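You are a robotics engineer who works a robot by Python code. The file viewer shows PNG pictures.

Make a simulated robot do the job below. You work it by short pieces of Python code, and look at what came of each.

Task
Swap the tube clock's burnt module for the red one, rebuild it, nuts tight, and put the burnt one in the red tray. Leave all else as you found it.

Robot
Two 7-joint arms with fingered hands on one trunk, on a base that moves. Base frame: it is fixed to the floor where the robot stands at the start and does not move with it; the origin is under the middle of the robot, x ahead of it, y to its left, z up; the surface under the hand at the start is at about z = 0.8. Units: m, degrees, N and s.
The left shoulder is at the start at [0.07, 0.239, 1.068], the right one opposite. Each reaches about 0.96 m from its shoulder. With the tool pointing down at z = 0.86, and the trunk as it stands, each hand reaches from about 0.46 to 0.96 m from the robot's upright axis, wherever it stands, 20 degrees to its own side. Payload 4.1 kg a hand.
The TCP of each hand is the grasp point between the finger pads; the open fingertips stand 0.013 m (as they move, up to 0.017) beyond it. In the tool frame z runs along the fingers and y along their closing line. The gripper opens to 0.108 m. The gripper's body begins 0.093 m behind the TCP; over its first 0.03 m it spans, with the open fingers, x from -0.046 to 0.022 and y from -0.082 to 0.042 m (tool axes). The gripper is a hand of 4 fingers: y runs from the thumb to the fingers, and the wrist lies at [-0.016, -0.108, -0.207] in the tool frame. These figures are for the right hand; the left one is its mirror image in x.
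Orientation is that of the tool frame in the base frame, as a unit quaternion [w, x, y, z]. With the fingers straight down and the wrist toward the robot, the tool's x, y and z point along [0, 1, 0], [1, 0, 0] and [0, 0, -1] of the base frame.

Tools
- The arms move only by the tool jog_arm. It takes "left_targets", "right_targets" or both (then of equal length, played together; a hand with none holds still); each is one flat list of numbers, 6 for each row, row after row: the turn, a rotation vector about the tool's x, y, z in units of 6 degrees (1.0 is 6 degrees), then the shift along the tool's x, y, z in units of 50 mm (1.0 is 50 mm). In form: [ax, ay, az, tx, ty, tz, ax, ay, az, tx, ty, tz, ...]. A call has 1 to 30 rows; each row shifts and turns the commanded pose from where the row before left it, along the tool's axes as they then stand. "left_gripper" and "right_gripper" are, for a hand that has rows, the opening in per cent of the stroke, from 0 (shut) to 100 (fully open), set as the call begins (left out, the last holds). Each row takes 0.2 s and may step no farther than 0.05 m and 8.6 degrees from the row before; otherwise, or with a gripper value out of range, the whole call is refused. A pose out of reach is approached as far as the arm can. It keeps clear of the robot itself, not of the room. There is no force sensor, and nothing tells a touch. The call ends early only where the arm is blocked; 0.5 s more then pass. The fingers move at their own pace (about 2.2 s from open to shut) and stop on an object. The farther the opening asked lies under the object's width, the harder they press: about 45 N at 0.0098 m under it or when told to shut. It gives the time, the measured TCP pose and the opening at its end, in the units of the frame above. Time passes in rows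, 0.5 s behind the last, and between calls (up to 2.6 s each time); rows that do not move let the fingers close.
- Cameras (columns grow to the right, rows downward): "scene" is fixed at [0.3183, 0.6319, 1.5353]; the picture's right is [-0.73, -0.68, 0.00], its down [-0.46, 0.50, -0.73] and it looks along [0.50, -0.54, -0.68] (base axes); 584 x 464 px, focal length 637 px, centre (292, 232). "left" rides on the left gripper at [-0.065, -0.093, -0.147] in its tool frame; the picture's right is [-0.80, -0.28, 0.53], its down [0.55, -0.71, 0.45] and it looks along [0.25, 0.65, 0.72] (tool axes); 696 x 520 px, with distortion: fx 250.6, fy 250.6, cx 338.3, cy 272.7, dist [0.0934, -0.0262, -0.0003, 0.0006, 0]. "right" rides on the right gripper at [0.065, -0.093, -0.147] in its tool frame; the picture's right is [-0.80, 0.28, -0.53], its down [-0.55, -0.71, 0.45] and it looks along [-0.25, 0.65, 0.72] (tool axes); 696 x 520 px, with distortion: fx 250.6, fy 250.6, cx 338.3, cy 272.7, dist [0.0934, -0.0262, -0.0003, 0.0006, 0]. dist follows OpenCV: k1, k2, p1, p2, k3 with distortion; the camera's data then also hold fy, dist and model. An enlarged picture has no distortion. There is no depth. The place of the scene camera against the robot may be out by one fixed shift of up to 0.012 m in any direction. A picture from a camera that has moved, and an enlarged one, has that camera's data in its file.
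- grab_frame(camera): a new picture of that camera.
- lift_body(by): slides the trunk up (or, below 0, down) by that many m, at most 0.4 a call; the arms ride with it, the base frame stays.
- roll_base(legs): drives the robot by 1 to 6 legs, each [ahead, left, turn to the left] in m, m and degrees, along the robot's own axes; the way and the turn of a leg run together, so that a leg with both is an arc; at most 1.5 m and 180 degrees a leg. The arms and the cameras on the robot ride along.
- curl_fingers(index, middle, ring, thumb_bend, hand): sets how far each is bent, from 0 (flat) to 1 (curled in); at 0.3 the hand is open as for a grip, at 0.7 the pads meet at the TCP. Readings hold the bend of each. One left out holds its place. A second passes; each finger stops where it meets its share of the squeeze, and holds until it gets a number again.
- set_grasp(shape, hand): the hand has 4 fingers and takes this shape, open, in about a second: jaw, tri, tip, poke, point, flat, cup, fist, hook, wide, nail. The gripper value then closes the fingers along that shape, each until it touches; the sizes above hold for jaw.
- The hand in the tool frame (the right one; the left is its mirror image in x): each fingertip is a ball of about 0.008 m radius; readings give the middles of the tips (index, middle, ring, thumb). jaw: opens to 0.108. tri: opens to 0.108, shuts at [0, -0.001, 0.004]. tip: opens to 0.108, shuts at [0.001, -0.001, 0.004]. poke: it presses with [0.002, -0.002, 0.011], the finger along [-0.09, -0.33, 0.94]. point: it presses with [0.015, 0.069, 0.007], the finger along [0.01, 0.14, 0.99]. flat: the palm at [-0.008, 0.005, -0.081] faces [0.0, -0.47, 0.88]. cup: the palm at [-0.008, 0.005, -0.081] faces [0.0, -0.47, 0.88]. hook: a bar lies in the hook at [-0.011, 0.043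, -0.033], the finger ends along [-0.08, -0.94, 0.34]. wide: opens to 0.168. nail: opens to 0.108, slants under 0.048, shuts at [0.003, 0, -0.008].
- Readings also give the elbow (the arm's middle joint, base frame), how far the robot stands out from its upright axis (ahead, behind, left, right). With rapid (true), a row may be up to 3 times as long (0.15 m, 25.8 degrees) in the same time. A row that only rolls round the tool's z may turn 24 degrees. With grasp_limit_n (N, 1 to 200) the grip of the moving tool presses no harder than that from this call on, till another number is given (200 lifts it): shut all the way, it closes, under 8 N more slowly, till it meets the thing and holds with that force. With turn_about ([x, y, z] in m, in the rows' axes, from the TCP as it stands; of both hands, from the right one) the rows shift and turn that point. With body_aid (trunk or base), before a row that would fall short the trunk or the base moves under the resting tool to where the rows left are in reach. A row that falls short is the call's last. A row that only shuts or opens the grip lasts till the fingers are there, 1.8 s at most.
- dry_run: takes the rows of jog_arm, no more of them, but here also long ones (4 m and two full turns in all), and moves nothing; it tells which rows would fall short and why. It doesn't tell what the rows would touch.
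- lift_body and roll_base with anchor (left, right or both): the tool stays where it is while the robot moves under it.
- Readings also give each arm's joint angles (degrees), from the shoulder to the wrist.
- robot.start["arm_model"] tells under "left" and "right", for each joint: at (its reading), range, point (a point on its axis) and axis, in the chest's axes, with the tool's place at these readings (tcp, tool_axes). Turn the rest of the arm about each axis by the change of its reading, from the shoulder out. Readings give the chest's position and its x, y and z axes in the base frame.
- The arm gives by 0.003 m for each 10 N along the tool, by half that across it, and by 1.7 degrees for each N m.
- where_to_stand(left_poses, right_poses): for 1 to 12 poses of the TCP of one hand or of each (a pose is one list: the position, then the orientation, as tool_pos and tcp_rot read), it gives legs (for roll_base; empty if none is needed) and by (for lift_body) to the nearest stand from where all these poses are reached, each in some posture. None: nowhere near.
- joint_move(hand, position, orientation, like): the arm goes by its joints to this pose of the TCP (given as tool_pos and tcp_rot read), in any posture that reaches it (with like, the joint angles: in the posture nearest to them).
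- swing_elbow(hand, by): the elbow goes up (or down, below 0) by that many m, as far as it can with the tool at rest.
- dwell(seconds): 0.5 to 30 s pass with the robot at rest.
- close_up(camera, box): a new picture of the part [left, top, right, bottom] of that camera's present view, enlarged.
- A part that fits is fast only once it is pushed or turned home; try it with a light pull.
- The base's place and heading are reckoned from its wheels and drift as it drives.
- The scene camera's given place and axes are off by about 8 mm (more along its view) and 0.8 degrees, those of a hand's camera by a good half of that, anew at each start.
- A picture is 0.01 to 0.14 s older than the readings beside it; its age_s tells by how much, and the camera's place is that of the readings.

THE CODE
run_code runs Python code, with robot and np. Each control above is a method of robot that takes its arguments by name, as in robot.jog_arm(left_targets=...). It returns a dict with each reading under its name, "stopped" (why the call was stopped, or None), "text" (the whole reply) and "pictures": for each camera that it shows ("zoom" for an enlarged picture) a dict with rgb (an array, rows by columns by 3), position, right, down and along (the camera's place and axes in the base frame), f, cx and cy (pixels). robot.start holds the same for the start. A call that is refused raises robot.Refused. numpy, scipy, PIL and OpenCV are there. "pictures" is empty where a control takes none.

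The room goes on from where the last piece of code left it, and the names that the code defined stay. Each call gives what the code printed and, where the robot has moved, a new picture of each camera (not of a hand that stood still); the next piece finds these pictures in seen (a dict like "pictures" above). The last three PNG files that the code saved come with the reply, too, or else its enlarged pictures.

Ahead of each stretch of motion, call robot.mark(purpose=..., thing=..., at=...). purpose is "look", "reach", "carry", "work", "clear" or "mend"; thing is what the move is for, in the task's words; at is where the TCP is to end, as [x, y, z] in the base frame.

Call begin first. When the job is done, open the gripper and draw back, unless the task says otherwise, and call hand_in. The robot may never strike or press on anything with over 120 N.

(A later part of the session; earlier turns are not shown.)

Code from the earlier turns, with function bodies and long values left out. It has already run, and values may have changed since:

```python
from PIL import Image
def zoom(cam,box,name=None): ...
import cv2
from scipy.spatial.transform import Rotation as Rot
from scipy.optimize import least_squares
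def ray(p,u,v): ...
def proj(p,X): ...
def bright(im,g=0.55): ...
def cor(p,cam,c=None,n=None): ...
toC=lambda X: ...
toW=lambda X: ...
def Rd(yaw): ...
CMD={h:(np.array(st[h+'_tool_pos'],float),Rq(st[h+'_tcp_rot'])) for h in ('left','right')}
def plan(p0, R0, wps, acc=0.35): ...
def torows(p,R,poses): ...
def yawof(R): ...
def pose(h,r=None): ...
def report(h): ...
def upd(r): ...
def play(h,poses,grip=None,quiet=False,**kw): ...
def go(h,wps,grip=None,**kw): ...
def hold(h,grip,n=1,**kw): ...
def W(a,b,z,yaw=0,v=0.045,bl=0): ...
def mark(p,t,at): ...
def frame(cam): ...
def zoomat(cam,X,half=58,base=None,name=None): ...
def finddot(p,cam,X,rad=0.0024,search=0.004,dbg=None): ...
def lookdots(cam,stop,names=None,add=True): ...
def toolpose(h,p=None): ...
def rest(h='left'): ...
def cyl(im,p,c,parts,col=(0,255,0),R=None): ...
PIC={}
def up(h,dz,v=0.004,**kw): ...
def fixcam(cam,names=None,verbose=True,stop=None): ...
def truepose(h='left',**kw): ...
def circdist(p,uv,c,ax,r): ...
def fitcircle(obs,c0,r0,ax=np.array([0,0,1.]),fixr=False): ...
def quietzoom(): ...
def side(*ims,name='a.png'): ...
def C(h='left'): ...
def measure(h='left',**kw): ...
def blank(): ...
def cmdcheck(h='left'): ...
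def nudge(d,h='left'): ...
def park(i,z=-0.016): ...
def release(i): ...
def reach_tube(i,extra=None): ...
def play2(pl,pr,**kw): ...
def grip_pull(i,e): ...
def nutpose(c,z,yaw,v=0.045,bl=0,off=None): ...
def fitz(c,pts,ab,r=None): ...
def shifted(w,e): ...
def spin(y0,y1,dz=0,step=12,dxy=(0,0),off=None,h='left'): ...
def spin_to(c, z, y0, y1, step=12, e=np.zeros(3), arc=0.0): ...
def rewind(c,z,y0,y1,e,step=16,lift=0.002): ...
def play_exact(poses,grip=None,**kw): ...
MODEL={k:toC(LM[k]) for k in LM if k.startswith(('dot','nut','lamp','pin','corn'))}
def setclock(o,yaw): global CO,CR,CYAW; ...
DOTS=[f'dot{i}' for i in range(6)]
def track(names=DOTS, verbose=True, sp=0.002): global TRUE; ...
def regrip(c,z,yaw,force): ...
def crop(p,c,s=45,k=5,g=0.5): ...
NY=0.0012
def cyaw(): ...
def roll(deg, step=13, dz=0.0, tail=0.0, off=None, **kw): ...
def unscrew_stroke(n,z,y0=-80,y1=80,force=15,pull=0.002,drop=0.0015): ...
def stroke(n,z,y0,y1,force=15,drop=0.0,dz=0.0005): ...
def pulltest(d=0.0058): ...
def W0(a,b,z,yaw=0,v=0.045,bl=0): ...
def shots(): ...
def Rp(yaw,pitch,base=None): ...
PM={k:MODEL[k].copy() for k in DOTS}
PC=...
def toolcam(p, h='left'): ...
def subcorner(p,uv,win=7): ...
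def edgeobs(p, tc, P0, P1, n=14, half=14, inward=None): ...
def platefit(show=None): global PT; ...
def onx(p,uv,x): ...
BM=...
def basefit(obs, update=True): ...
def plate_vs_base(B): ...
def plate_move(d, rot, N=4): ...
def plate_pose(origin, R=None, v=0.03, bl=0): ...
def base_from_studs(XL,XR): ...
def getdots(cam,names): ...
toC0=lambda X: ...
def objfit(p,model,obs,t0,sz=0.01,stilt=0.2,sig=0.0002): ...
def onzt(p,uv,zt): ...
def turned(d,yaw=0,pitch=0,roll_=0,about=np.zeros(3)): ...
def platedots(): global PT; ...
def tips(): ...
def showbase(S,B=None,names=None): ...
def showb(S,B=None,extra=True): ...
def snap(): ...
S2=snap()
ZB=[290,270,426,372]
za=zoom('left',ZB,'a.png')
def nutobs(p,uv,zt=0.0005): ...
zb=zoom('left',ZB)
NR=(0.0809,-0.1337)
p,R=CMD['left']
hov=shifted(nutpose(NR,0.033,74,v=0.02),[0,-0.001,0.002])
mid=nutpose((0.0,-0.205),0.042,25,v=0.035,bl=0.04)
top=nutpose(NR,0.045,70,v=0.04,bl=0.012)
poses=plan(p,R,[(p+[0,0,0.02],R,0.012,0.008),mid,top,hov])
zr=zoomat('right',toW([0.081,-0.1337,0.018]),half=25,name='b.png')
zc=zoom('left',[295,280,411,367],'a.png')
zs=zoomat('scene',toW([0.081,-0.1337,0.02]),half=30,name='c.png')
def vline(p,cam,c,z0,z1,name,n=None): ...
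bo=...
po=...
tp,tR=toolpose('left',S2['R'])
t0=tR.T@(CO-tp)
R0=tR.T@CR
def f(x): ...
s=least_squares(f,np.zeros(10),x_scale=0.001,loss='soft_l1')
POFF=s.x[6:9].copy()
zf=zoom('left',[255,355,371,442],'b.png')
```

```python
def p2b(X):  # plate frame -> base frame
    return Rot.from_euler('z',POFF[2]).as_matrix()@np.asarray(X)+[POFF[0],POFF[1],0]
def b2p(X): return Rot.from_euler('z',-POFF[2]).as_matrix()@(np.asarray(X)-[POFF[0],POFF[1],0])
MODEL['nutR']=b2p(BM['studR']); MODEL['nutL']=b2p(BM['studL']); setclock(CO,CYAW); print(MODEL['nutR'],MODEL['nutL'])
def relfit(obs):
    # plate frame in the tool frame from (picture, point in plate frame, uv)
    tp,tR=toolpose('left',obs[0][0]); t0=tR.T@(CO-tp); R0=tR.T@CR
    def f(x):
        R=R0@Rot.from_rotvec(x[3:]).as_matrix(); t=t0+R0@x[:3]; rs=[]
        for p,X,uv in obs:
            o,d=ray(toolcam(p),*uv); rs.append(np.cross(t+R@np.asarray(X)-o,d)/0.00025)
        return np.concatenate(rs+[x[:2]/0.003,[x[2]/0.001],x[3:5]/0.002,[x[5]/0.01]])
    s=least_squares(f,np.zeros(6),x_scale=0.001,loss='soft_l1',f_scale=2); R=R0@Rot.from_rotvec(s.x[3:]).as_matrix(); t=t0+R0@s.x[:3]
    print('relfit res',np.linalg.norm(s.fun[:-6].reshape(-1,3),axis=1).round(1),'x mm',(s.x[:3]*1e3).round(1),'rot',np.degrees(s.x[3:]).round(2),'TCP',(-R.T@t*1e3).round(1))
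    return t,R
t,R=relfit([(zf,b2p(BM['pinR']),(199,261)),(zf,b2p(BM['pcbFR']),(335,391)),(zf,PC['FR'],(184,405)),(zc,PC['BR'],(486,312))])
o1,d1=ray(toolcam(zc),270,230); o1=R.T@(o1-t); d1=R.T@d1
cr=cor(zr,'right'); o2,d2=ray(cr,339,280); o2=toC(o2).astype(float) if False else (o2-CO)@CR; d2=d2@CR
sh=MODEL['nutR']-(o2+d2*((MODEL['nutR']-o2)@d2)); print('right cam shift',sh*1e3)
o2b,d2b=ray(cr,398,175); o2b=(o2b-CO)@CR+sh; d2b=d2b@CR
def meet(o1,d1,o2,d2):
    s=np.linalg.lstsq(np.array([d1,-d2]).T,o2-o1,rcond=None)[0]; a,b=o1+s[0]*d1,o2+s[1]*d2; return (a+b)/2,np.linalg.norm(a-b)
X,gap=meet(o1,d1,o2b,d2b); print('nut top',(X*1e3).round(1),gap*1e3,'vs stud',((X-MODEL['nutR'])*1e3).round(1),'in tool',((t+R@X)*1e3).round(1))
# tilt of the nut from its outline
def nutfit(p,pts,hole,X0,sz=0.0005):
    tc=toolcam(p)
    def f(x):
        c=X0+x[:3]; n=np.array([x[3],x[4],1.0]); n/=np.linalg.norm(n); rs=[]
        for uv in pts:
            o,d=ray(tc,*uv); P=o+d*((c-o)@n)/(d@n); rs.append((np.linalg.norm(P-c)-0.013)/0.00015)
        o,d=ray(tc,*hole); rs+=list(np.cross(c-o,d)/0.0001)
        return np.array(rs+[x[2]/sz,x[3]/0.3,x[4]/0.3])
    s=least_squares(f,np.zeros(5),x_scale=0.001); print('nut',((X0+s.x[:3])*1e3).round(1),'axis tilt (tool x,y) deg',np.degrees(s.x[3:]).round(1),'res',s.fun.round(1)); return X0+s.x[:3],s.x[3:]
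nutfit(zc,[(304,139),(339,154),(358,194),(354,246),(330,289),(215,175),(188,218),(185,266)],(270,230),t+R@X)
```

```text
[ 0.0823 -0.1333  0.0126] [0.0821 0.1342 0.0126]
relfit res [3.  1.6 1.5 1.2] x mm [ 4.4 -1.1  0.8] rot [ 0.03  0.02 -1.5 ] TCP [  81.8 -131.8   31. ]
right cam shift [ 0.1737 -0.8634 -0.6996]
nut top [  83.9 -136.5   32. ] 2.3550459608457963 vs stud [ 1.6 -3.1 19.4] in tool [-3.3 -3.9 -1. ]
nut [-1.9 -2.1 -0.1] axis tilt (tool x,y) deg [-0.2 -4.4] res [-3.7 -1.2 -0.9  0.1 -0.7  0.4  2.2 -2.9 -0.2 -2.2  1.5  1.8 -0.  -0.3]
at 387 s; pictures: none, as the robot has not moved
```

```python
t,R=relfit([(zf,b2p(BM['pinR']),(199,261)),(zf,b2p(BM['pcbFR']),(335,391)),(zf,PC['FR'],(184,405)),(zc,PC['BR'],(475,302)),(zc,PC['BR']+[0,0,-0.005],(486,313)),(zf,PC['FR']+[0,0,-0.005],(207,406))])
o1,d1=ray(toolcam(zc),270,230); o1=R.T@(o1-t); d1=R.T@d1
X,gap=meet(o1,d1,o2b,d2b); print('nut top',(X*1e3).round(1),gap*1e3,'vs stud',((X-MODEL['nutR'])*1e3).round(1),'in tool',((t+R@X)*1e3).round(1))
zd=zoom('left',[315,297,367,347]); im=bright(zd['rgb']); Image.fromarray(im).save('a.png'); print(im.shape)
for z in (0.029,0.030,0.031,0.032):
    print(z,'left ray',((o1+d1*(z-o1[2])/d1[2]-MODEL['nutR'])*1e3).round(1),'right ray',((o2b+d2b*(z-o2b[2])/d2b[2]-MODEL['nutR'])*1e3).round(1))
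print(d1,d2b)
```

```text
relfit res [2.1 1.6 1.2 1.5 1.1 0.6] x mm [ 0.8 -0.5  0.1] rot [ 0.04 -0.01 -0.27] TCP [  82.5 -134.1   31.7]
nut top [  84.1 -137.    31.5] 0.8280021831737832 vs stud [ 1.8 -3.7 18.9] in tool [-2.3 -2.3  0.1]
(517, 696, 3)
0.029 left ray [ 1.1 -1.3 16.4] right ray [ 5.6 -1.3 16.4]
0.03 left ray [ 1.3 -2.1 17.4] right ray [ 4.  -2.5 17.4]
0.031 left ray [ 1.5 -2.8 18.4] right ray [ 2.3 -3.7 18.4]
0.032 left ray [ 1.8 -3.5 19.4] right ray [ 0.7 -4.9 19.4]
[-0.1841  0.5813 -0.7926] [ 0.729   0.5212 -0.4437]
at 387 s; pictures: a.png
```

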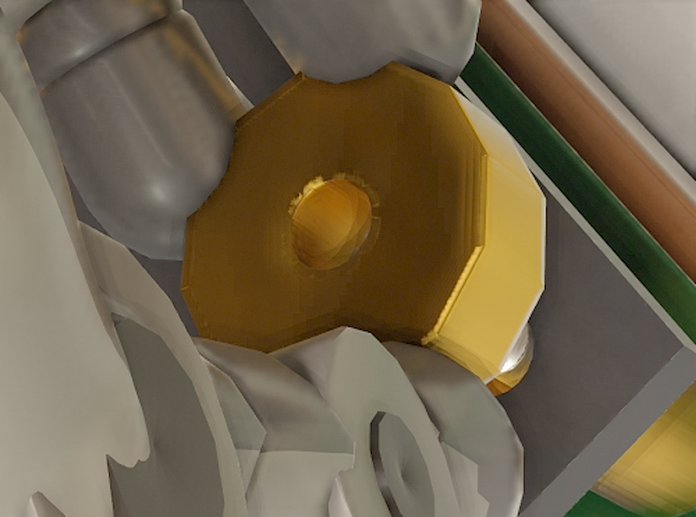

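```python
def prism(p,top,bot,hole,X0,sz=0.0005,r0=0.0131):
    # top, bot: {k:uv}; vertices counted clockwise in the picture
    tc=toolcam(p); best=None
    for ph in np.radians(np.arange(0,360,30)):
        def f(x):
            Q=Rot.from_rotvec([x[3],x[4],0]).as_matrix()@Rot.from_euler('z',x[5]).as_matrix(); c=X0+x[:3]; rs=[]
            for dct,z in ((top,0),(bot,x[7])):
                for k,uv in dct.items():
                    a=np.radians(30*k); o,d=ray(tc,*uv); rs+=list(np.cross(c+Q@np.array([x[6]*np.cos(a),x[6]*np.sin(a),z])-o,d)/0.00015)
            o,d=ray(tc,*hole); rs+=list(np.cross(c-o,d)/0.00015)
            return np.array(rs+[x[2]/sz,x[3]/0.3,x[4]/0.3,(x[6]-r0)/0.0004,(x[7]-0.0088)/0.0005])
        s=least_squares(f,np.array([0,0,0,0,0,ph,r0,0.0088]),x_scale=0.001,loss='soft_l1',f_scale=2)
        if best is None or s.cost<best.cost: best=s
    x=best.x; ax=Rot.from_rotvec([x[3],x[4],0]).apply([0,0,1])
    print('nut top',((X0+x[:3])*1e3).round(1),'axis(tool)',np.degrees(ax[:2]).round(1),'r,h',(x[6:]*1e3).round(1),'cost',round(best.cost,1),np.linalg.norm(best.fun[:-5].reshape(-1,3),axis=1).round(1))
    return X0+x[:3],ax
nt,nax=prism(zd,{0:(392,62),1:(455,86),2:(487,155),3:(482,248),4:(428,345),8:(182,287),9:(188,215),10:(236,127),11:(302,73)},{2:(545,198),3:(544,292)},(335,224),t+R@X)
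nt,nax=prism(zd,{0:(392,62),1:(455,86),2:(487,155),3:(482,248),4:(428,345),-1:(302,73),-2:(236,127),-3:(188,215),-4:(182,287)},{2:(545,198),3:(544,292)},(335,224),t+R@X)
```

```text
nut top [-1.5 -2.1  0.1] axis(tool) [ 0.1 -3.4] r,h [13.1  8.2] cost 33.3 [4.1 1.5 0.9 0.6 3.7 3.9 4.  0.6 2.6 1.5 0.8 2.7]
nut top [-1.5 -2.1  0.1] axis(tool) [ 0.1 -3.4] r,h [13.1  8.2] cost 33.3 [4.1 1.5 0.9 0.6 3.7 2.6 0.6 4.  3.9 1.5 0.8 2.7]
at 387 s; pictures: none, as the robot has not moved
```

```python
nt,nax=prism(zd,{1:(455,86),2:(487,155),3:(482,248),8:(182,287)},{2:(545,198),3:(544,292)},(335,224),t+R@X)
nt2,nax2=prism(za,{0:(259,155),1:(296,168),2:(314,203),3:(312,245),4:(292,290),5:(256,316),6:(214,323),7:(181,305),8:(167,266),9:(171,222),10:(192,184),11:(224,162)},{2:(344,222),3:(342,267),4:(323,310),5:(288,335)},(239,237),np.array([0,0.001,0.0005]),sz=0.001)
ze=zoomat('right',toW([0.083,-0.136,0.024]),half=16); Image.fromarray(bright(ze['rgb'])).save('b.png')
```

```text
nut top [-1.7 -1.8  0.2] axis(tool) [ 0.1 -2.6] r,h [12.9  8.4] cost 3.9 [0.9 1.  0.3 0.5 1.5 1.1 1.4]
nut top [0.  1.5 0.2] axis(tool) [0.8 2. ] r,h [12.8  9.4] cost 27.8 [3.5 0.9 0.4 2.5 0.8 2.  1.  2.2 1.4 3.  2.3 2.  1.  1.5 2.2 1.3 1.2]
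at 387 s; pictures: b.png
```

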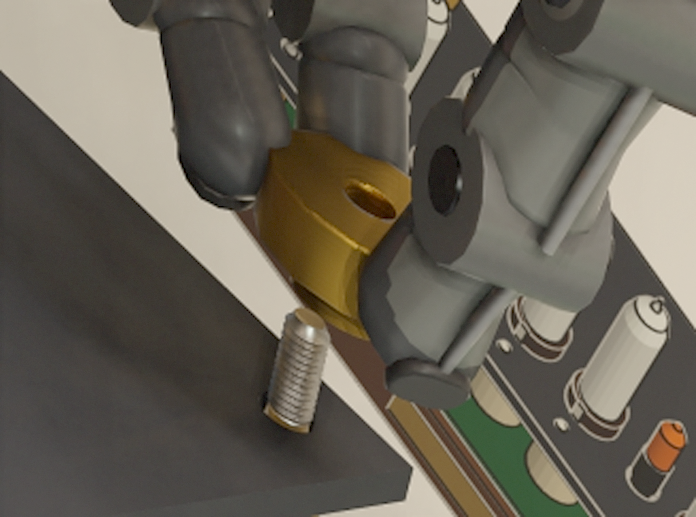

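```python
NT=np.array([-0.0018,-0.002,0.0001])
w=turned([-0.0016,0.0035,-0.004],roll_=2.0,about=NT+[0,0,0.007])
mark('carry','right nut',w[0])
go('left',[w+(0.002,)])
def nutlook():
    global zc,zf,zr
    rest()
    zc=zoom('left',[295,280,411,367],'a.png'); zf=zoom('left',[255,355,371,442],'c.png')
    zr=zoomat('right',toW([0.082,-0.1337,0.018]),half=16)
    print(vline(zr,'right',MODEL['nutR'],0.0126,0.0326,'b.png'))
    tp,tR=toolpose('left',zc)
    for nm,p,X in (('pinR',zf,b2p(BM['pinR'])),('pcbFR',zf,b2p(BM['pcbFR'])),('FR',zf,PC['FR']),('BR',zc,PC['BR'])):
        print(nm,proj(toolcam(p),tR.T@(toW(X)-tp)).round(0),end=' ')
nutlook()
```

```text
left t=388.7 C=[ 0.0802 -0.1336  0.0287] yaw=73.7 err_mm(C)=[ 0.7 -2.9  1.6] rot=[ 0.31 -0.2  -0.35] open=0.0178 stop=None
rest C=[ 0.0791 -0.1329  0.0296] err_mm=[-0.34 -2.24  2.53] rot=[ 0.43 -0.3  -0.36]
[array([338.4, 295. ]), array([369.1, 160.3])]
pinR [213. 260.] pcbFR [348. 407.] FR [189. 407.] BR [492. 292.]
at 389 s; pictures: scene, left, a.png, c.png, b.png
```

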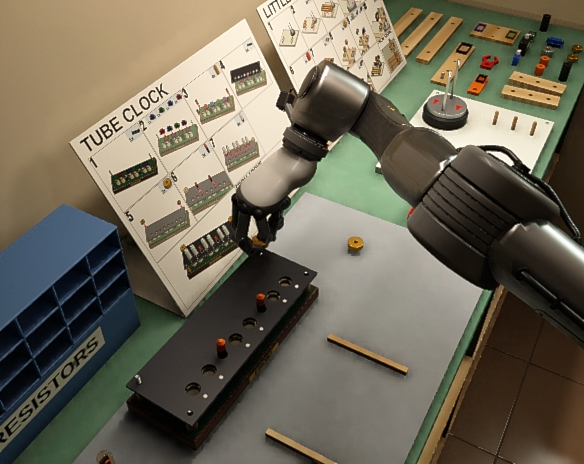

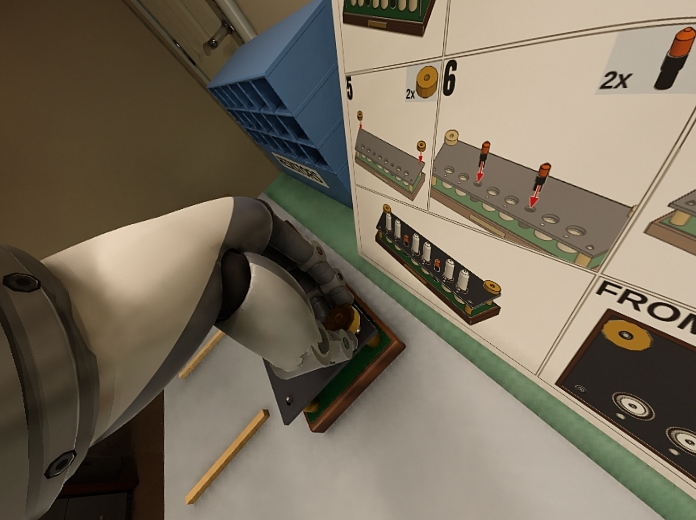

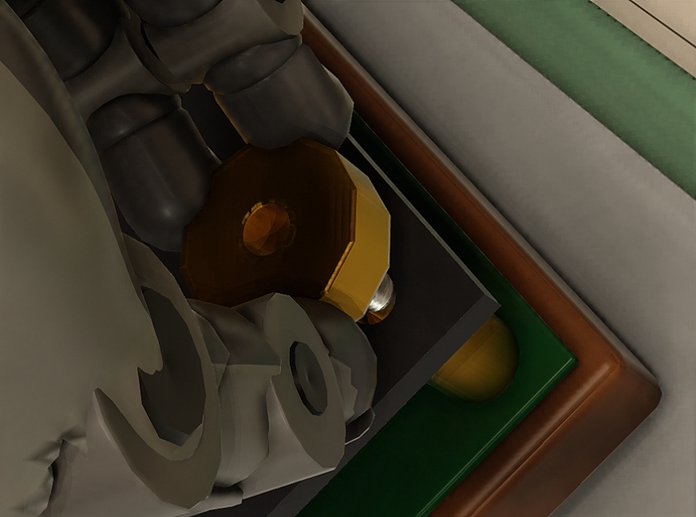

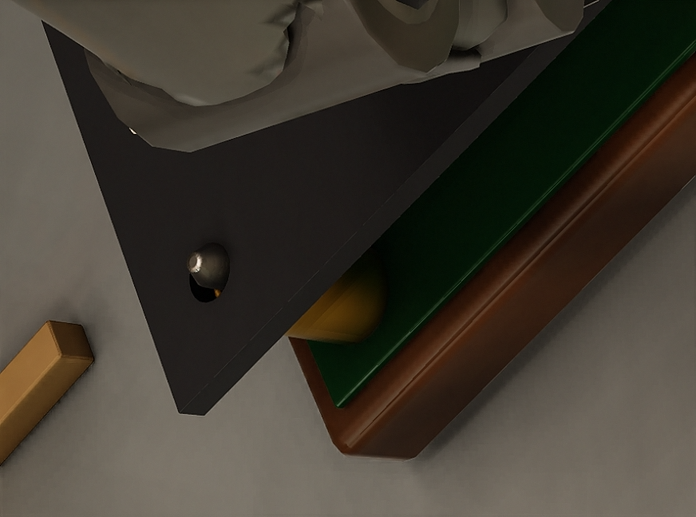

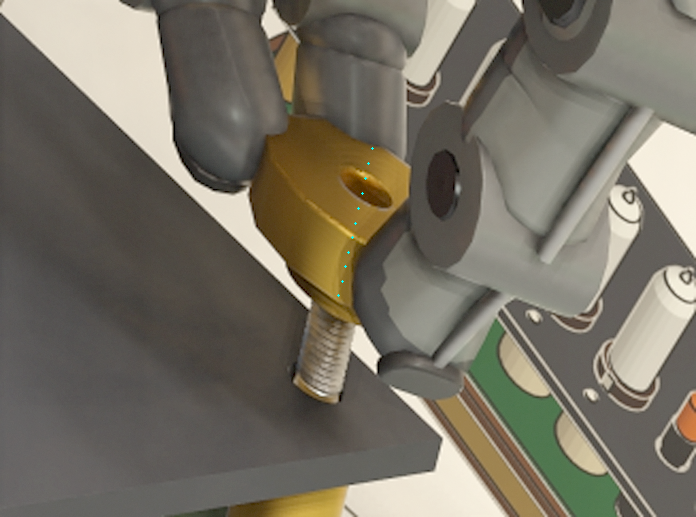

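```python
t,R=relfit([(zf,b2p(BM['pinR']),(195,264)),(zf,b2p(BM['pcbFR']),(339,408)),(zf,PC['FR'],(179,413)),(zc,PC['BR'],(487,294)),(zc,PC['BR']+[0,0,-0.005],(499,305)),(zf,PC['FR']+[0,0,-0.005],(203,415))])
o1,d1=ray(toolcam(zc),269,229); o1=R.T@(o1-t); d1=R.T@d1
cr=cor(zr,'right'); o2,d2=ray(cr,441,437); o2=(o2-CO)@CR; d2=d2@CR
sh=PC['BR']-(o2+d2*((PC['BR']-o2)@d2)); print('right cam shift',sh*1e3)
o2b,d2b=ray(cr,367,188); o2b=(o2b-CO)@CR+sh; d2b=d2b@CR
X,gap=meet(o1,d1,o2b,d2b); print('nut top',(X*1e3).round(1),gap*1e3,'vs stud',((X-MODEL['nutR'])*1e3).round(1),'in tool',((t+R@X)*1e3).round(1))
print('by NT',((R.T@(NT-t)-MODEL['nutR'])*1e3).round(1))
```

```text
relfit res [3.5 1.3 1.1 1.6 0.9 0.5] x mm [-0.6 -0.1  1.6] rot [-0.   -0.02 -0.05] TCP [  79.9 -132.7   28. ]
right cam shift [-0.584   0.1367 -0.7457]
nut top [  81.1 -134.3   27.3] 0.21513855248510758 vs stud [-1.2 -1.  14.7] in tool [-1.7 -1.3  0.6]
by NT [-1.3 -1.7 15.2]
at 389 s; pictures: none, as the robot has not moved
```

```python
NT=np.array([-0.0017,-0.0016,0.0004])
a=nudge([0.0012,0.0012,-0.0005]); b=nudge([0.0012,0.0012,-0.003]); c=nudge([0.0012,0.0012,-0.0055])
mark('carry','right nut',c[0])
play('left',[a,b,c])
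nutlook()
```

```text
left t=389.8 C=[ 0.0808 -0.1322  0.0212] yaw=73.5 err_mm(C)=[ 0.1 -2.7 -0.4] rot=[ 0.22 -0.06 -0.46] open=0.0178 stop=None
rest C=[ 0.0808 -0.1315  0.0228] err_mm=[ 0.19 -2.02  1.21] rot=[ 0.39 -0.17 -0.36]
[array([339.5, 295.2]), array([369.7, 160.3])]
pinR [174. 271.] pcbFR [316. 420.] FR [149. 423.] BR [466. 292.]
at 390 s; pictures: scene, left, a.png, c.png, b.png
```

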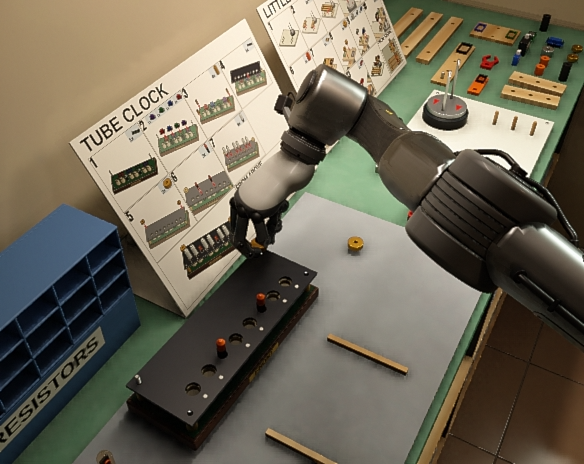

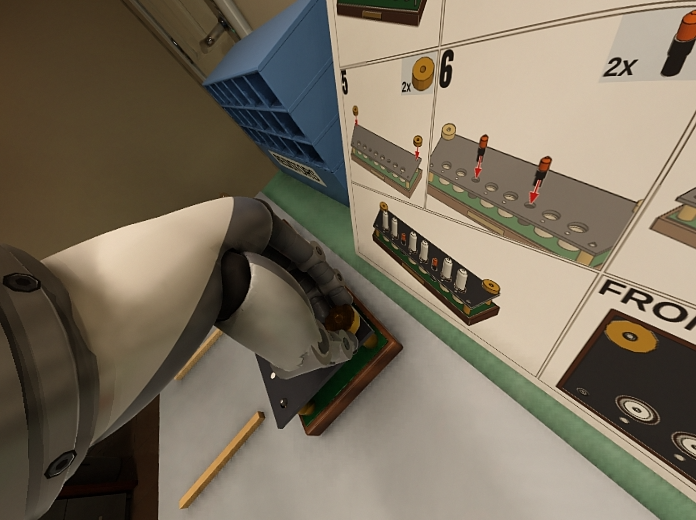

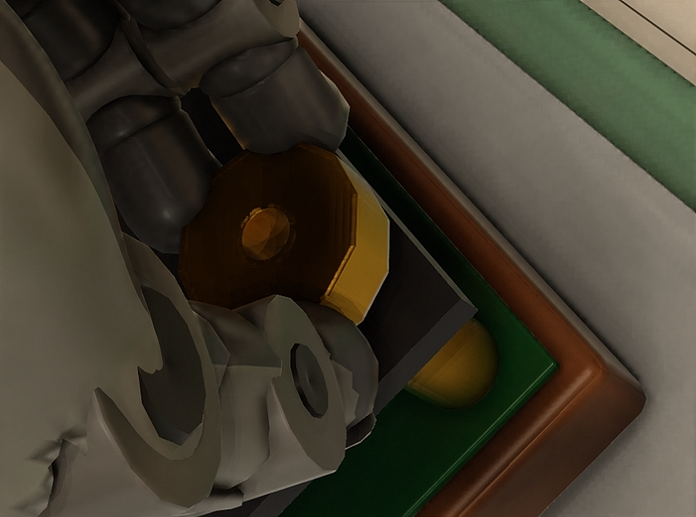

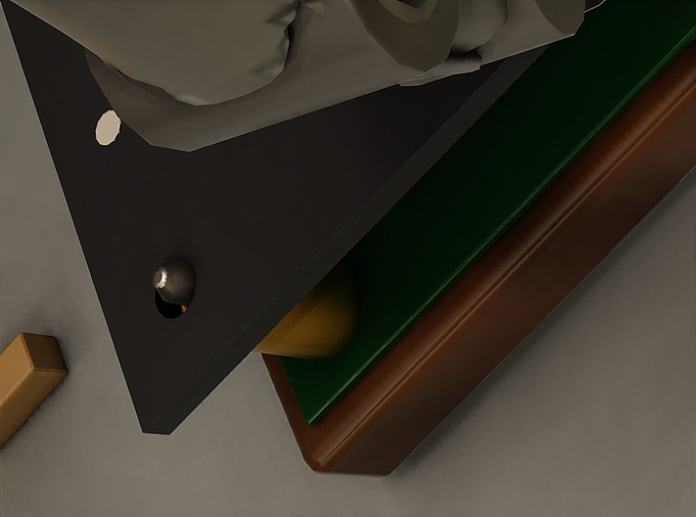

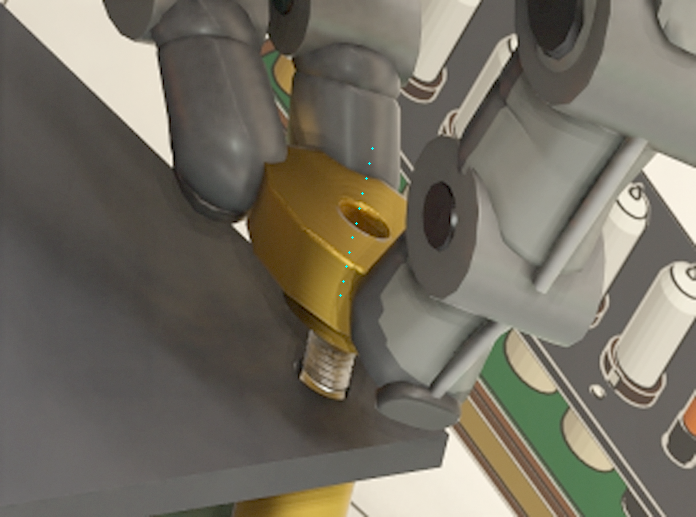

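```python
t,R=relfit([(zf,PM['dot5'],(107,128)),(zf,b2p(BM['pcbFR']),(312,425)),(zf,PC['FR'],(143,432)),(zc,PC['BR'],(464,298)),(zc,PC['BR']+[0,0,-0.005],(477,309)),(zf,PC['FR']+[0,0,-0.005],(168,434))])
o1,d1=ray(toolcam(zc),266,234); o1=R.T@(o1-t); d1=R.T@d1
cr=cor(zr,'right'); o2,d2=ray(cr,447,434); o2=(o2-CO)@CR; d2=d2@CR
sh=PC['BR']-(o2+d2*((PC['BR']-o2)@d2)); print('right cam shift',sh*1e3)
o2b,d2b=ray(cr,364,219); o2b=(o2b-CO)@CR+sh; d2b=d2b@CR
X,gap=meet(o1,d1,o2b,d2b); print('nut top',(X*1e3).round(1),gap*1e3,'vs stud',((X-MODEL['nutR'])*1e3).round(1),'in tool',((t+R@X)*1e3).round(1))
o2c,d2c=ray(cr,325,386); o2c=(o2c-CO)@CR+sh; d2c=d2c@CR
print('stud foot seen',((o2c+d2c*(0-o2c[2])/d2c[2]-MODEL['nutR'])*1e3).round(1))
nt,nax=prism(zc,{0:(303,143),1:(339,157),2:(357,196),3:(355,247),4:(327,297),8:(180,272)},{2:(388,219),3:(388,273),4:(361,323)},(266,234),t+R@X)
print('axis in C',np.degrees((R.T@nax)[:2]).round(1))
```

```text
relfit res [1.3 1.5 0.5 1.5 0.9 0.7] x mm [-1.  -0.6  0.7] rot [ 0.03 -0.01  0.06] TCP [  81.7 -131.    22.1]
right cam shift [-1.0693  0.3424 -1.2704]
nut top [  82.4 -133.3   21.9] 0.12055971251059865 vs stud [0.1 0.1 9.3] in tool [-1.3 -2.   0.2]
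stud foot seen [ -2.4  -1.5 -12.6]
nut top [-1.5 -2.3  0.2] axis(tool) [ 2.1 -4.5] r,h [12.9  8.1] cost 13.6 [3.6 0.9 1.5 0.1 0.4 0.7 3.5 0.7 1.2 1.5]
axis in C [-3.1 -1.3]
at 390 s; pictures: none, as the robot has not moved
```

```python
NT=np.array([-0.0014,-0.0021,0.0002])
w=turned([0,0,-0.0072],roll_=-2.0,about=NT)
mark('work','right nut',w[0])
go('left',[w+(0.003,)])
rest()
z0=zoom('left',ZB); zr0=zoomat('right',toW([0.082,-0.1337,0.012]),half=16)
print(np.degrees(Rot.from_matrix(CMD['left'][1]@Rd(np.degrees(CYAW)+cyaw()).T).as_rotvec()),cyaw())
side(z0,zr0)
```

```text
left t=391.1 C=[ 0.0804 -0.1318  0.0167] yaw=73.8 err_mm(C)=[-0.2 -2.4  2.4] rot=[ 0.22 -0.05 -0.23] open=0.018 stop=None
rest C=[ 0.0795 -0.1301  0.0177] err_mm=[-1.14 -0.69  3.37] rot=[ 0.29  0.03 -0.2 ]
[ 0.  0. -0.] 74.01714479215731
at 391 s; pictures: scene, left, a.png
```

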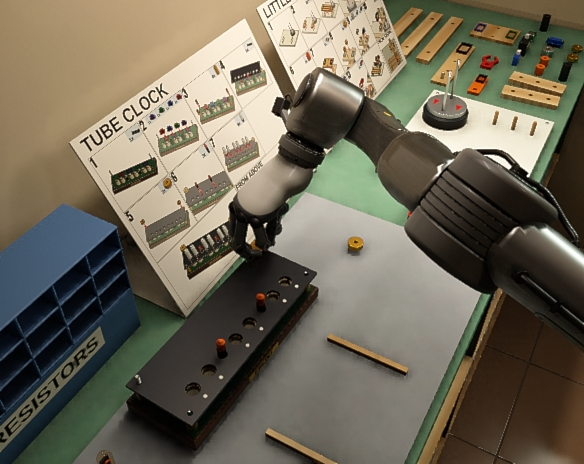

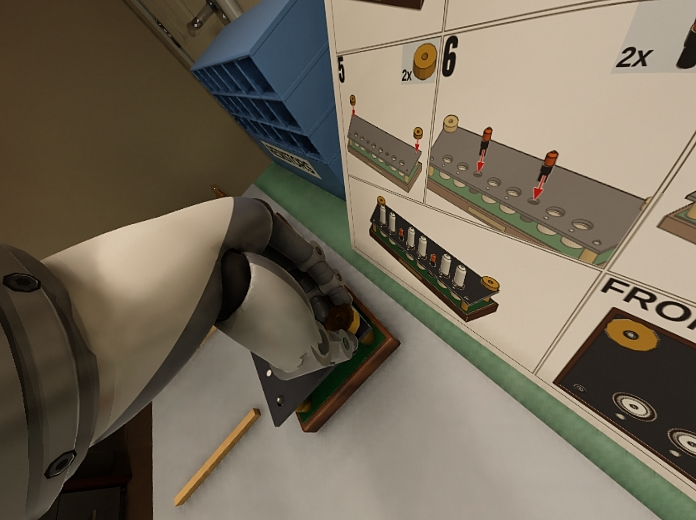

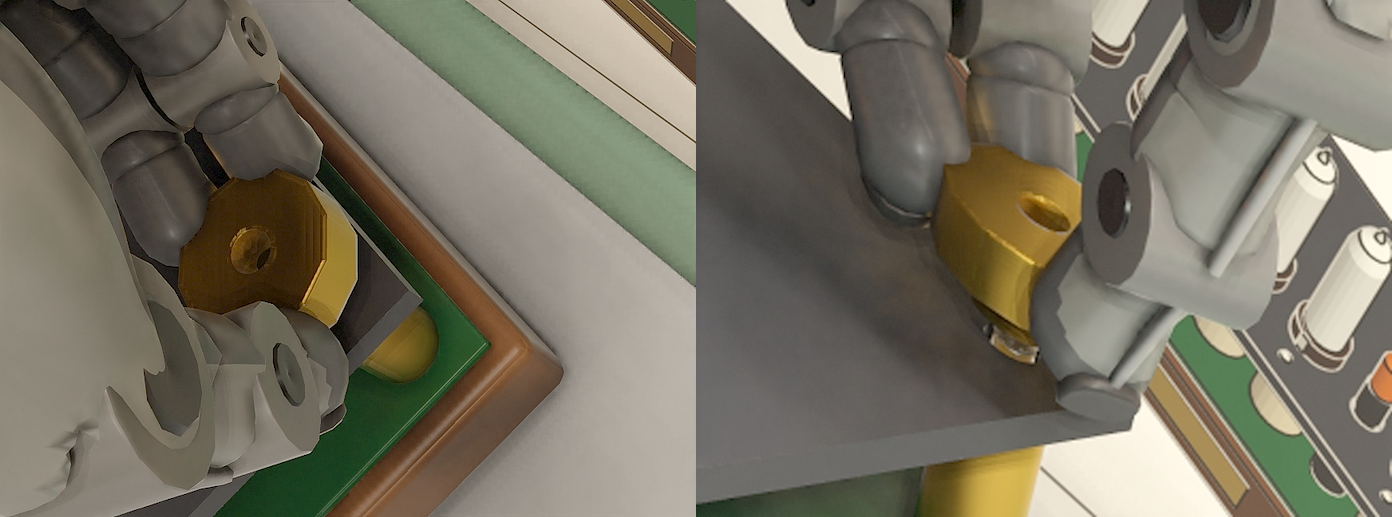

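```python
mark('work','right nut',CMD['left'][0])
roll(-166,step=14,dz=-0.0012,off=[NT[0],NT[1],0])
e=track(names=DOTS+['nutL'])
z1=zoom('left',ZB); zr1=zoomat('right',toW([0.082,-0.1337,0.012]),half=16)
side(z1,zr1)
```

```text
left t=394.2 C=[ 0.0842 -0.1351  0.0154] yaw=-92.0 err_mm(C)=[ 1.5 -1.1  2.3] rot=[ 0.07 -0.35 -0.01] open=0.0179 stop=None
track L3 S5 res=1.0 clock shift=[ 4.7 -0.6] yaw=-2.66 | true C=[ 0.0834 -0.1349  0.0164] yaw=-92.15 err=[ 1.1 -0.8  3.3] cam n=[0.9 1.  0.8]
at 394 s; pictures: scene, left, a.png
```

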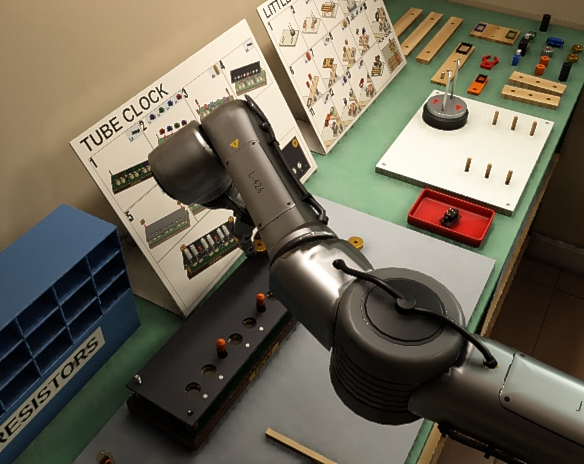

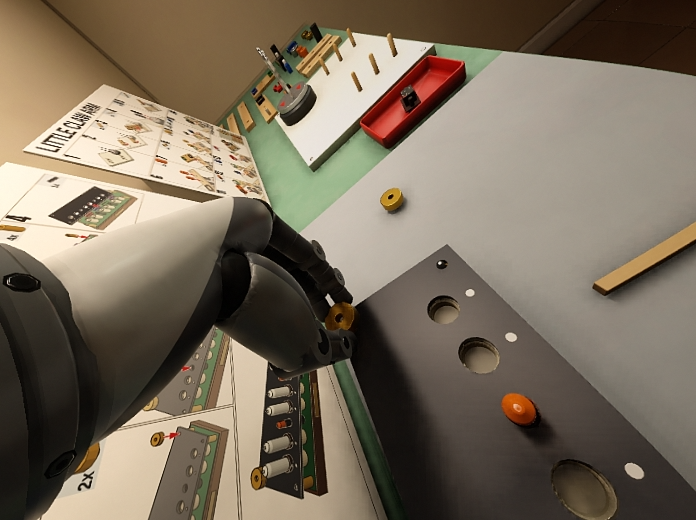

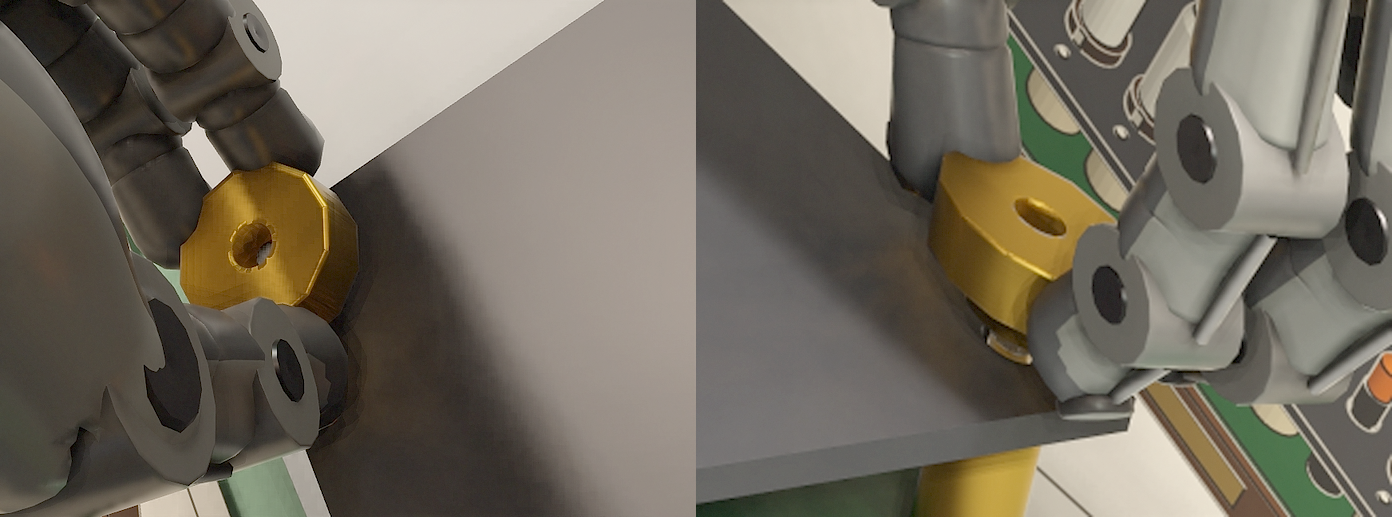

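```python
def nstroke(n,z,y0,y1,e0,force=15,dz=-0.0006,tol=0.0015,step=14):
    hold('left',33,quiet=True)
    play_exact(rewind(n,z,cyaw(),y0,e0))
    e=track(names=DOTS,verbose=False); d=(nutpose(n,z,y0)[0]-CMD['left'][0])@CR-e
    PIC['nutopen']=zoom('left',ZB)
    print('off',(d*1e3).round(1),'err',(e*1e3).round(1))
    if np.abs(d[:2]).max()>tol or abs(d[2])>0.002: play('left',[nudge(d)],grip=28,grasp_limit_n=force,quiet=True)
    hold('left',0,grasp_limit_n=force,quiet=True)
    PIC['nutgrip']=zoom('left',ZB)
    roll(y1-y0,dz=dz,step=step,off=[0,NY,0])
    track(names=DOTS); PIC['nutend']=zoom('left',ZB)
NRp=MODEL['nutR'][:2].copy(); NLp=MODEL['nutL'][:2].copy(); NY=0.0005
ims=[];rs=[]
for k in (1,2,3):
    mark('work','right nut',nutpose(NRp,0.0175-0.00046*k,74)[0])
    nstroke(NRp,0.0175-0.00046*k,74,-92,[0.0005,-0.0016,0.002])
    ims.append(PIC['nutend']['rgb'][130:370,130:400]); rs.append(zoomat('right',toW([0.082,-0.1337,0.012]),half=16)['rgb'][130:450,200:470])
    if k==1: side(PIC['nutopen'],PIC['nutgrip'],name='c.png')
side(*[bright(i) for i in ims],name='a.png'); side(*[bright(i) for i in rs],name='b.png')
```

```text
left t=399.6 C=[ 0.0812 -0.1343  0.0158] yaw=73.7 err_mm(C)=[-0.8 -2.   0.8] rot=[-0.28 -0.17 -0.25] open=0.0346 stop=None
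off [-0.5  0.4  0.1] err [ 0.9 -2.   1.9]
left t=405.7 C=[ 0.0816 -0.133   0.0164] yaw=-92.3 err_mm(C)=[-0.6 -1.7  2. ] rot=[ 0.07 -0.35 -0.38] open=0.017 stop=None
track L3 S4 res=0.4 clock shift=[ 5.5 -0.7] yaw=-2.31 | true C=[ 0.0805 -0.1326  0.0167] yaw=-92.55 err=[ 0.  -0.8  2.3] cam n=[ 0.9  2.  -0.7]
left t=411.1 C=[ 0.0814 -0.1345  0.0158] yaw=73.9 err_mm(C)=[-0.6 -2.2  1.2] rot=[-0.03 -0.11 -0.15] open=0.0341 stop=None
off [-0.4 -0.6  0.3] err [ 0.8 -1.   1.7]
left t=415.7 C=[ 0.0814 -0.1327  0.0142] yaw=-92.2 err_mm(C)=[-0.8 -1.4  0.2] rot=[-0.13 -0.1  -0.27] open=0.0164 stop=None
track L3 S4 res=0.2 clock shift=[ 5.9 -0.9] yaw=-2.18 | true C=[ 0.0801 -0.1325  0.0156] yaw=-92.42 err=[-1.4 -1.2  1.6] cam n=[0.4 0.2 0.5]
left t=420.2 C=[ 0.0804 -0.1326  0.0154] yaw=74.1 err_mm(C)=[-1.6 -0.3  1.3] rot=[-0.17 -0.19  0.07] open=0.0347 stop=None
off [-0.1 -0.7  0.1] err [ 0.6 -0.8  1.9]
left t=424.8 C=[ 0.081  -0.1324  0.0144] yaw=-92.3 err_mm(C)=[-1.2 -1.1  0.9] rot=[-0.23  0.03 -0.28] open=0.0175 stop=None
track L3 S4 res=0.2 clock shift=[ 5.9 -0.9] yaw=-2.15 | true C=[ 0.0814 -0.1325  0.0154] yaw=-92.28 err=[-0.6 -1.1  1.9] cam n=[-0.4  1.3  0.2]
at 425 s; pictures: scene, left, c.png, a.png, b.png
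```

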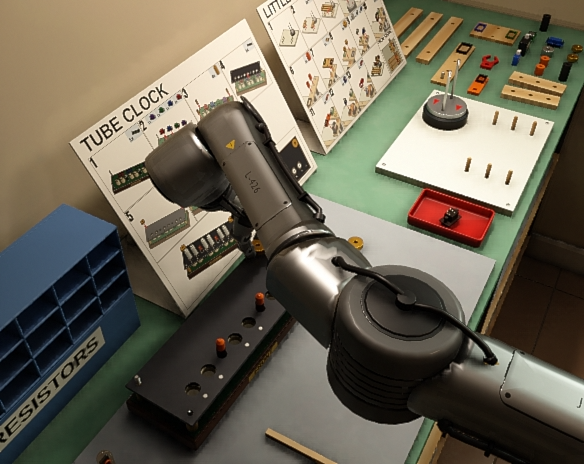

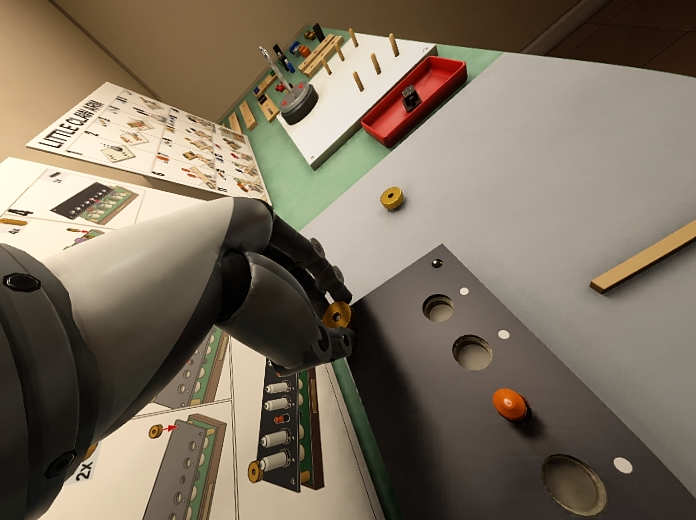

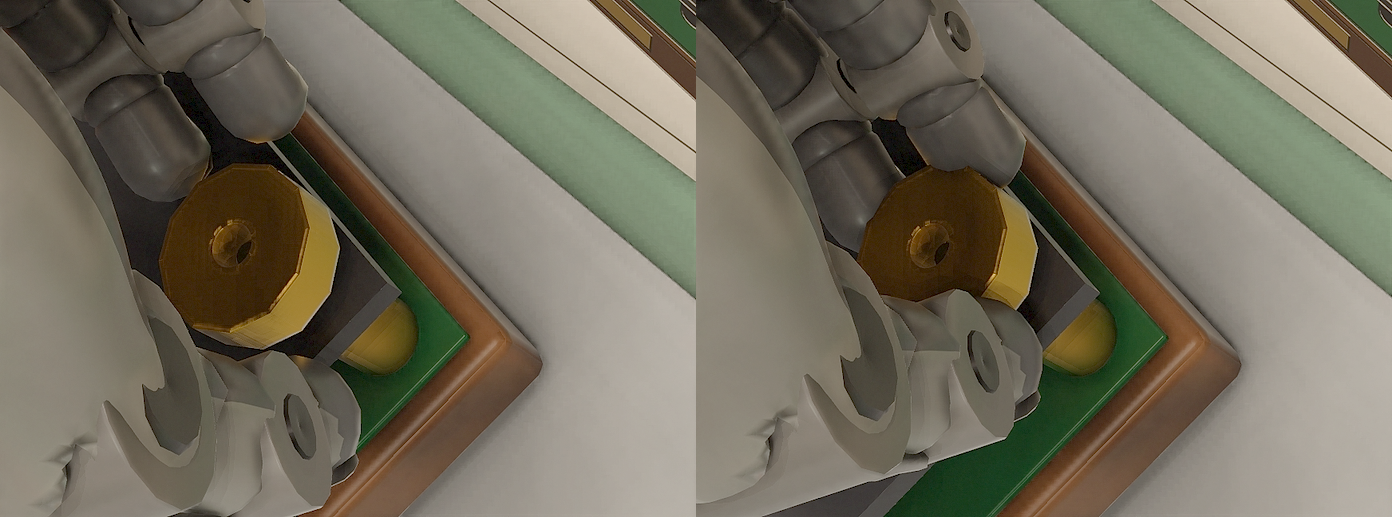

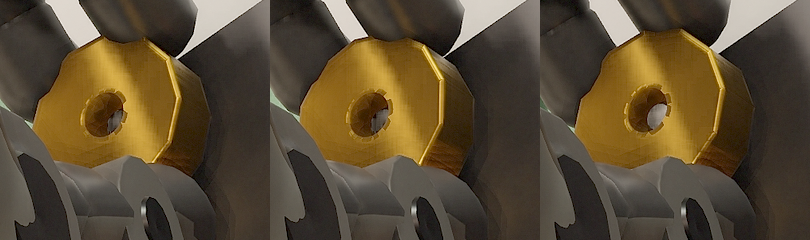

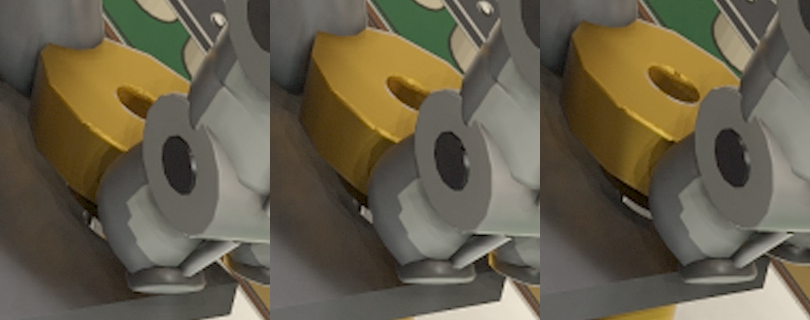

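```python
ims=[];rs=[]
for k in (4,5,6):
    z=0.0175-0.00046*k
    mark('work','right nut',nutpose(NRp,z,74)[0])
    nstroke(NRp,z,74,-92,[0.0006,-0.0012,0.002])
    ims.append(PIC['nutend']['rgb'][130:370,130:400]); rs.append(zoomat('right',toW([0.082,-0.1337,0.012]),half=16)['rgb'][130:450,200:470])
side(*[bright(i) for i in ims],name='a.png'); side(*[bright(i) for i in rs],name='b.png')
```

```text
left t=429.6 C=[ 0.0799 -0.1357  0.0167] yaw=73.6 err_mm(C)=[-1.9 -3.   3. ] rot=[ 0.03 -0.36 -0.42] open=0.0357 stop=None
off [ 0.5 -0.  -1.5] err [-0.  -1.2  3.5]
left t=434.0 C=[ 0.0815 -0.1335  0.0141] yaw=-92.4 err_mm(C)=[-0.6 -1.7  1. ] rot=[-0.37 -0.19 -0.43] open=0.0174 stop=None
track L3 S4 res=0.3 clock shift=[ 5.9 -0.9] yaw=-2.15 | true C=[ 0.0819 -0.1334  0.015 ] yaw=-92.52 err=[-0.1 -1.7  2. ] cam n=[0.5 1.9 0. ]
left t=438.5 C=[ 0.0811 -0.1348  0.0148] yaw=73.7 err_mm(C)=[-0.8 -2.1  1.6] rot=[ 0.06 -0.25 -0.31] open=0.0331 stop=None
off [ 0.1  0.2 -0.6] err [ 0.4 -1.4  2.6]
left t=443.1 C=[ 0.0812 -0.1336  0.0134] yaw=-92.2 err_mm(C)=[-0.9 -1.8  0.8] rot=[ 0.09 -0.24 -0.19] open=0.017 stop=None
track L3 S4 res=0.3 clock shift=[ 6.5 -1.1] yaw=-1.90 | true C=[ 0.0806 -0.1325  0.014 ] yaw=-92.44 err=[-0.3 -0.6  1.4] cam n=[-0.5  1.3 -0.6]
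left t=447.9 C=[ 0.0814 -0.1353  0.0134] yaw=73.8 err_mm(C)=[-0.5 -2.6  0.7] rot=[-0.06 -0.22 -0.21] open=0.0353 stop=None
off [-0.3  0.6  0.8] err [ 0.7 -1.8  1.2]
left t=452.5 C=[ 0.0819 -0.1318  0.0135] yaw=-92.3 err_mm(C)=[-0.3 -0.1  1.4] rot=[-0.04 -0.34 -0.33] open=0.0181 stop=None
track L3 S4 res=0.4 clock shift=[ 6.9 -1.3] yaw=-1.70 | true C=[ 0.0806 -0.1324  0.0136] yaw=-92.56 err=[-0.5 -0.5  1.5] cam n=[-0.8  0.3 -1.1]
at 452 s; pictures: scene, a.png, b.png
```

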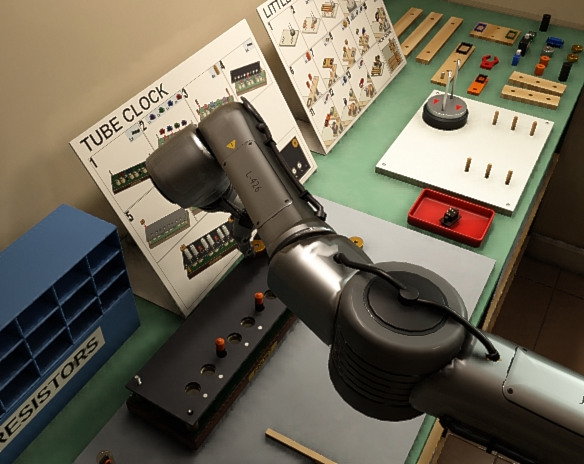

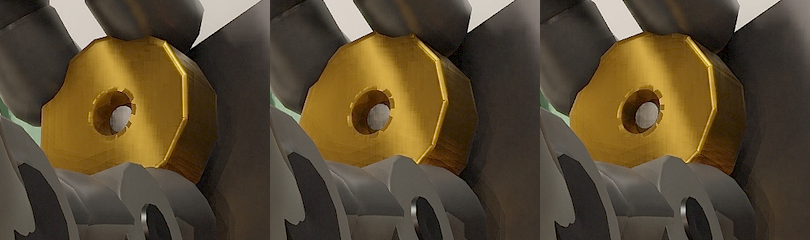

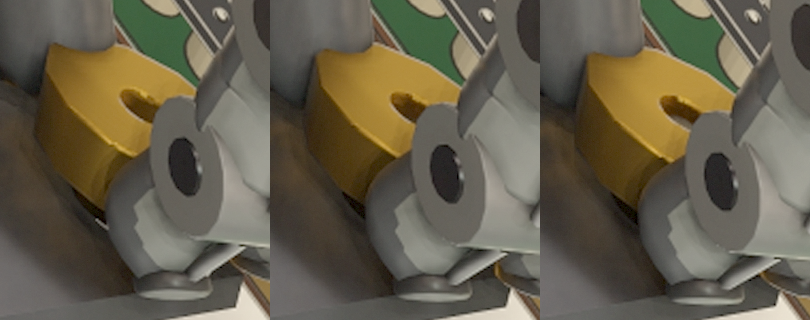

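```python
z=0.0152
mark('work','right nut',nutpose(NRp,z,74)[0])
nstroke(NRp,z,74,-92,[0.0004,-0.0014,0.002],force=18,dz=-0.0003)
def big(p,box=(130,130,400,370),k=2.5):
    im=bright(p['rgb'][box[1]:box[3],box[0]:box[2]]); return cv2.resize(im,None,fx=k,fy=k,interpolation=cv2.INTER_CUBIC)
side(big(PIC['nutgrip']),big(PIC['nutend']),name='a.png')
print([k for k in PIC]); side(PIC['nutR0'],name='b.png')
```

```text
left t=457.0 C=[ 0.0824 -0.1343  0.0158] yaw=73.7 err_mm(C)=[ 0.4 -1.8  2.6] rot=[ 0.33 -0.08 -0.29] open=0.0369 stop=None
off [-0.5  0.  -0.4] err [ 0.7 -1.5  2.4]
left t=461.8 C=[ 0.0824 -0.1326  0.0147] yaw=-92.4 err_mm(C)=[-0.1 -1.1  1.8] rot=[-0.03 -0.23 -0.41] open=0.0171 stop=None
track L3 S4 res=0.3 clock shift=[ 8.1 -1.8] yaw=-1.14 | true C=[ 0.0797 -0.1325  0.0152] yaw=-93.01 err=[-0.  -0.7  2.3] cam n=[ 0.3  0.7 -0.3]
['t0grip', 't0up', 't0upR', 't0upS', 't0down', 't0rel', 't1pre', 't1grip', 't1up', 't1down', 't1rel', 't2grip', 't2up', 't2down', 't2rel', 't3grip', 't3up', 't3down', 't3rel', 'mod1', 't4grip', 't4up', 't4down', 't4rel', 't5grip', 't5up', 'nutR0', 't5down', 't5rel', 'nutopen', 'nutLfree', 'nutLrel', 'nutRrel', 'plate0', 'redpressR', 'redpressL', 'nutgrip', 'nutend']
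at 462 s; pictures: scene, a.png, b.png
```

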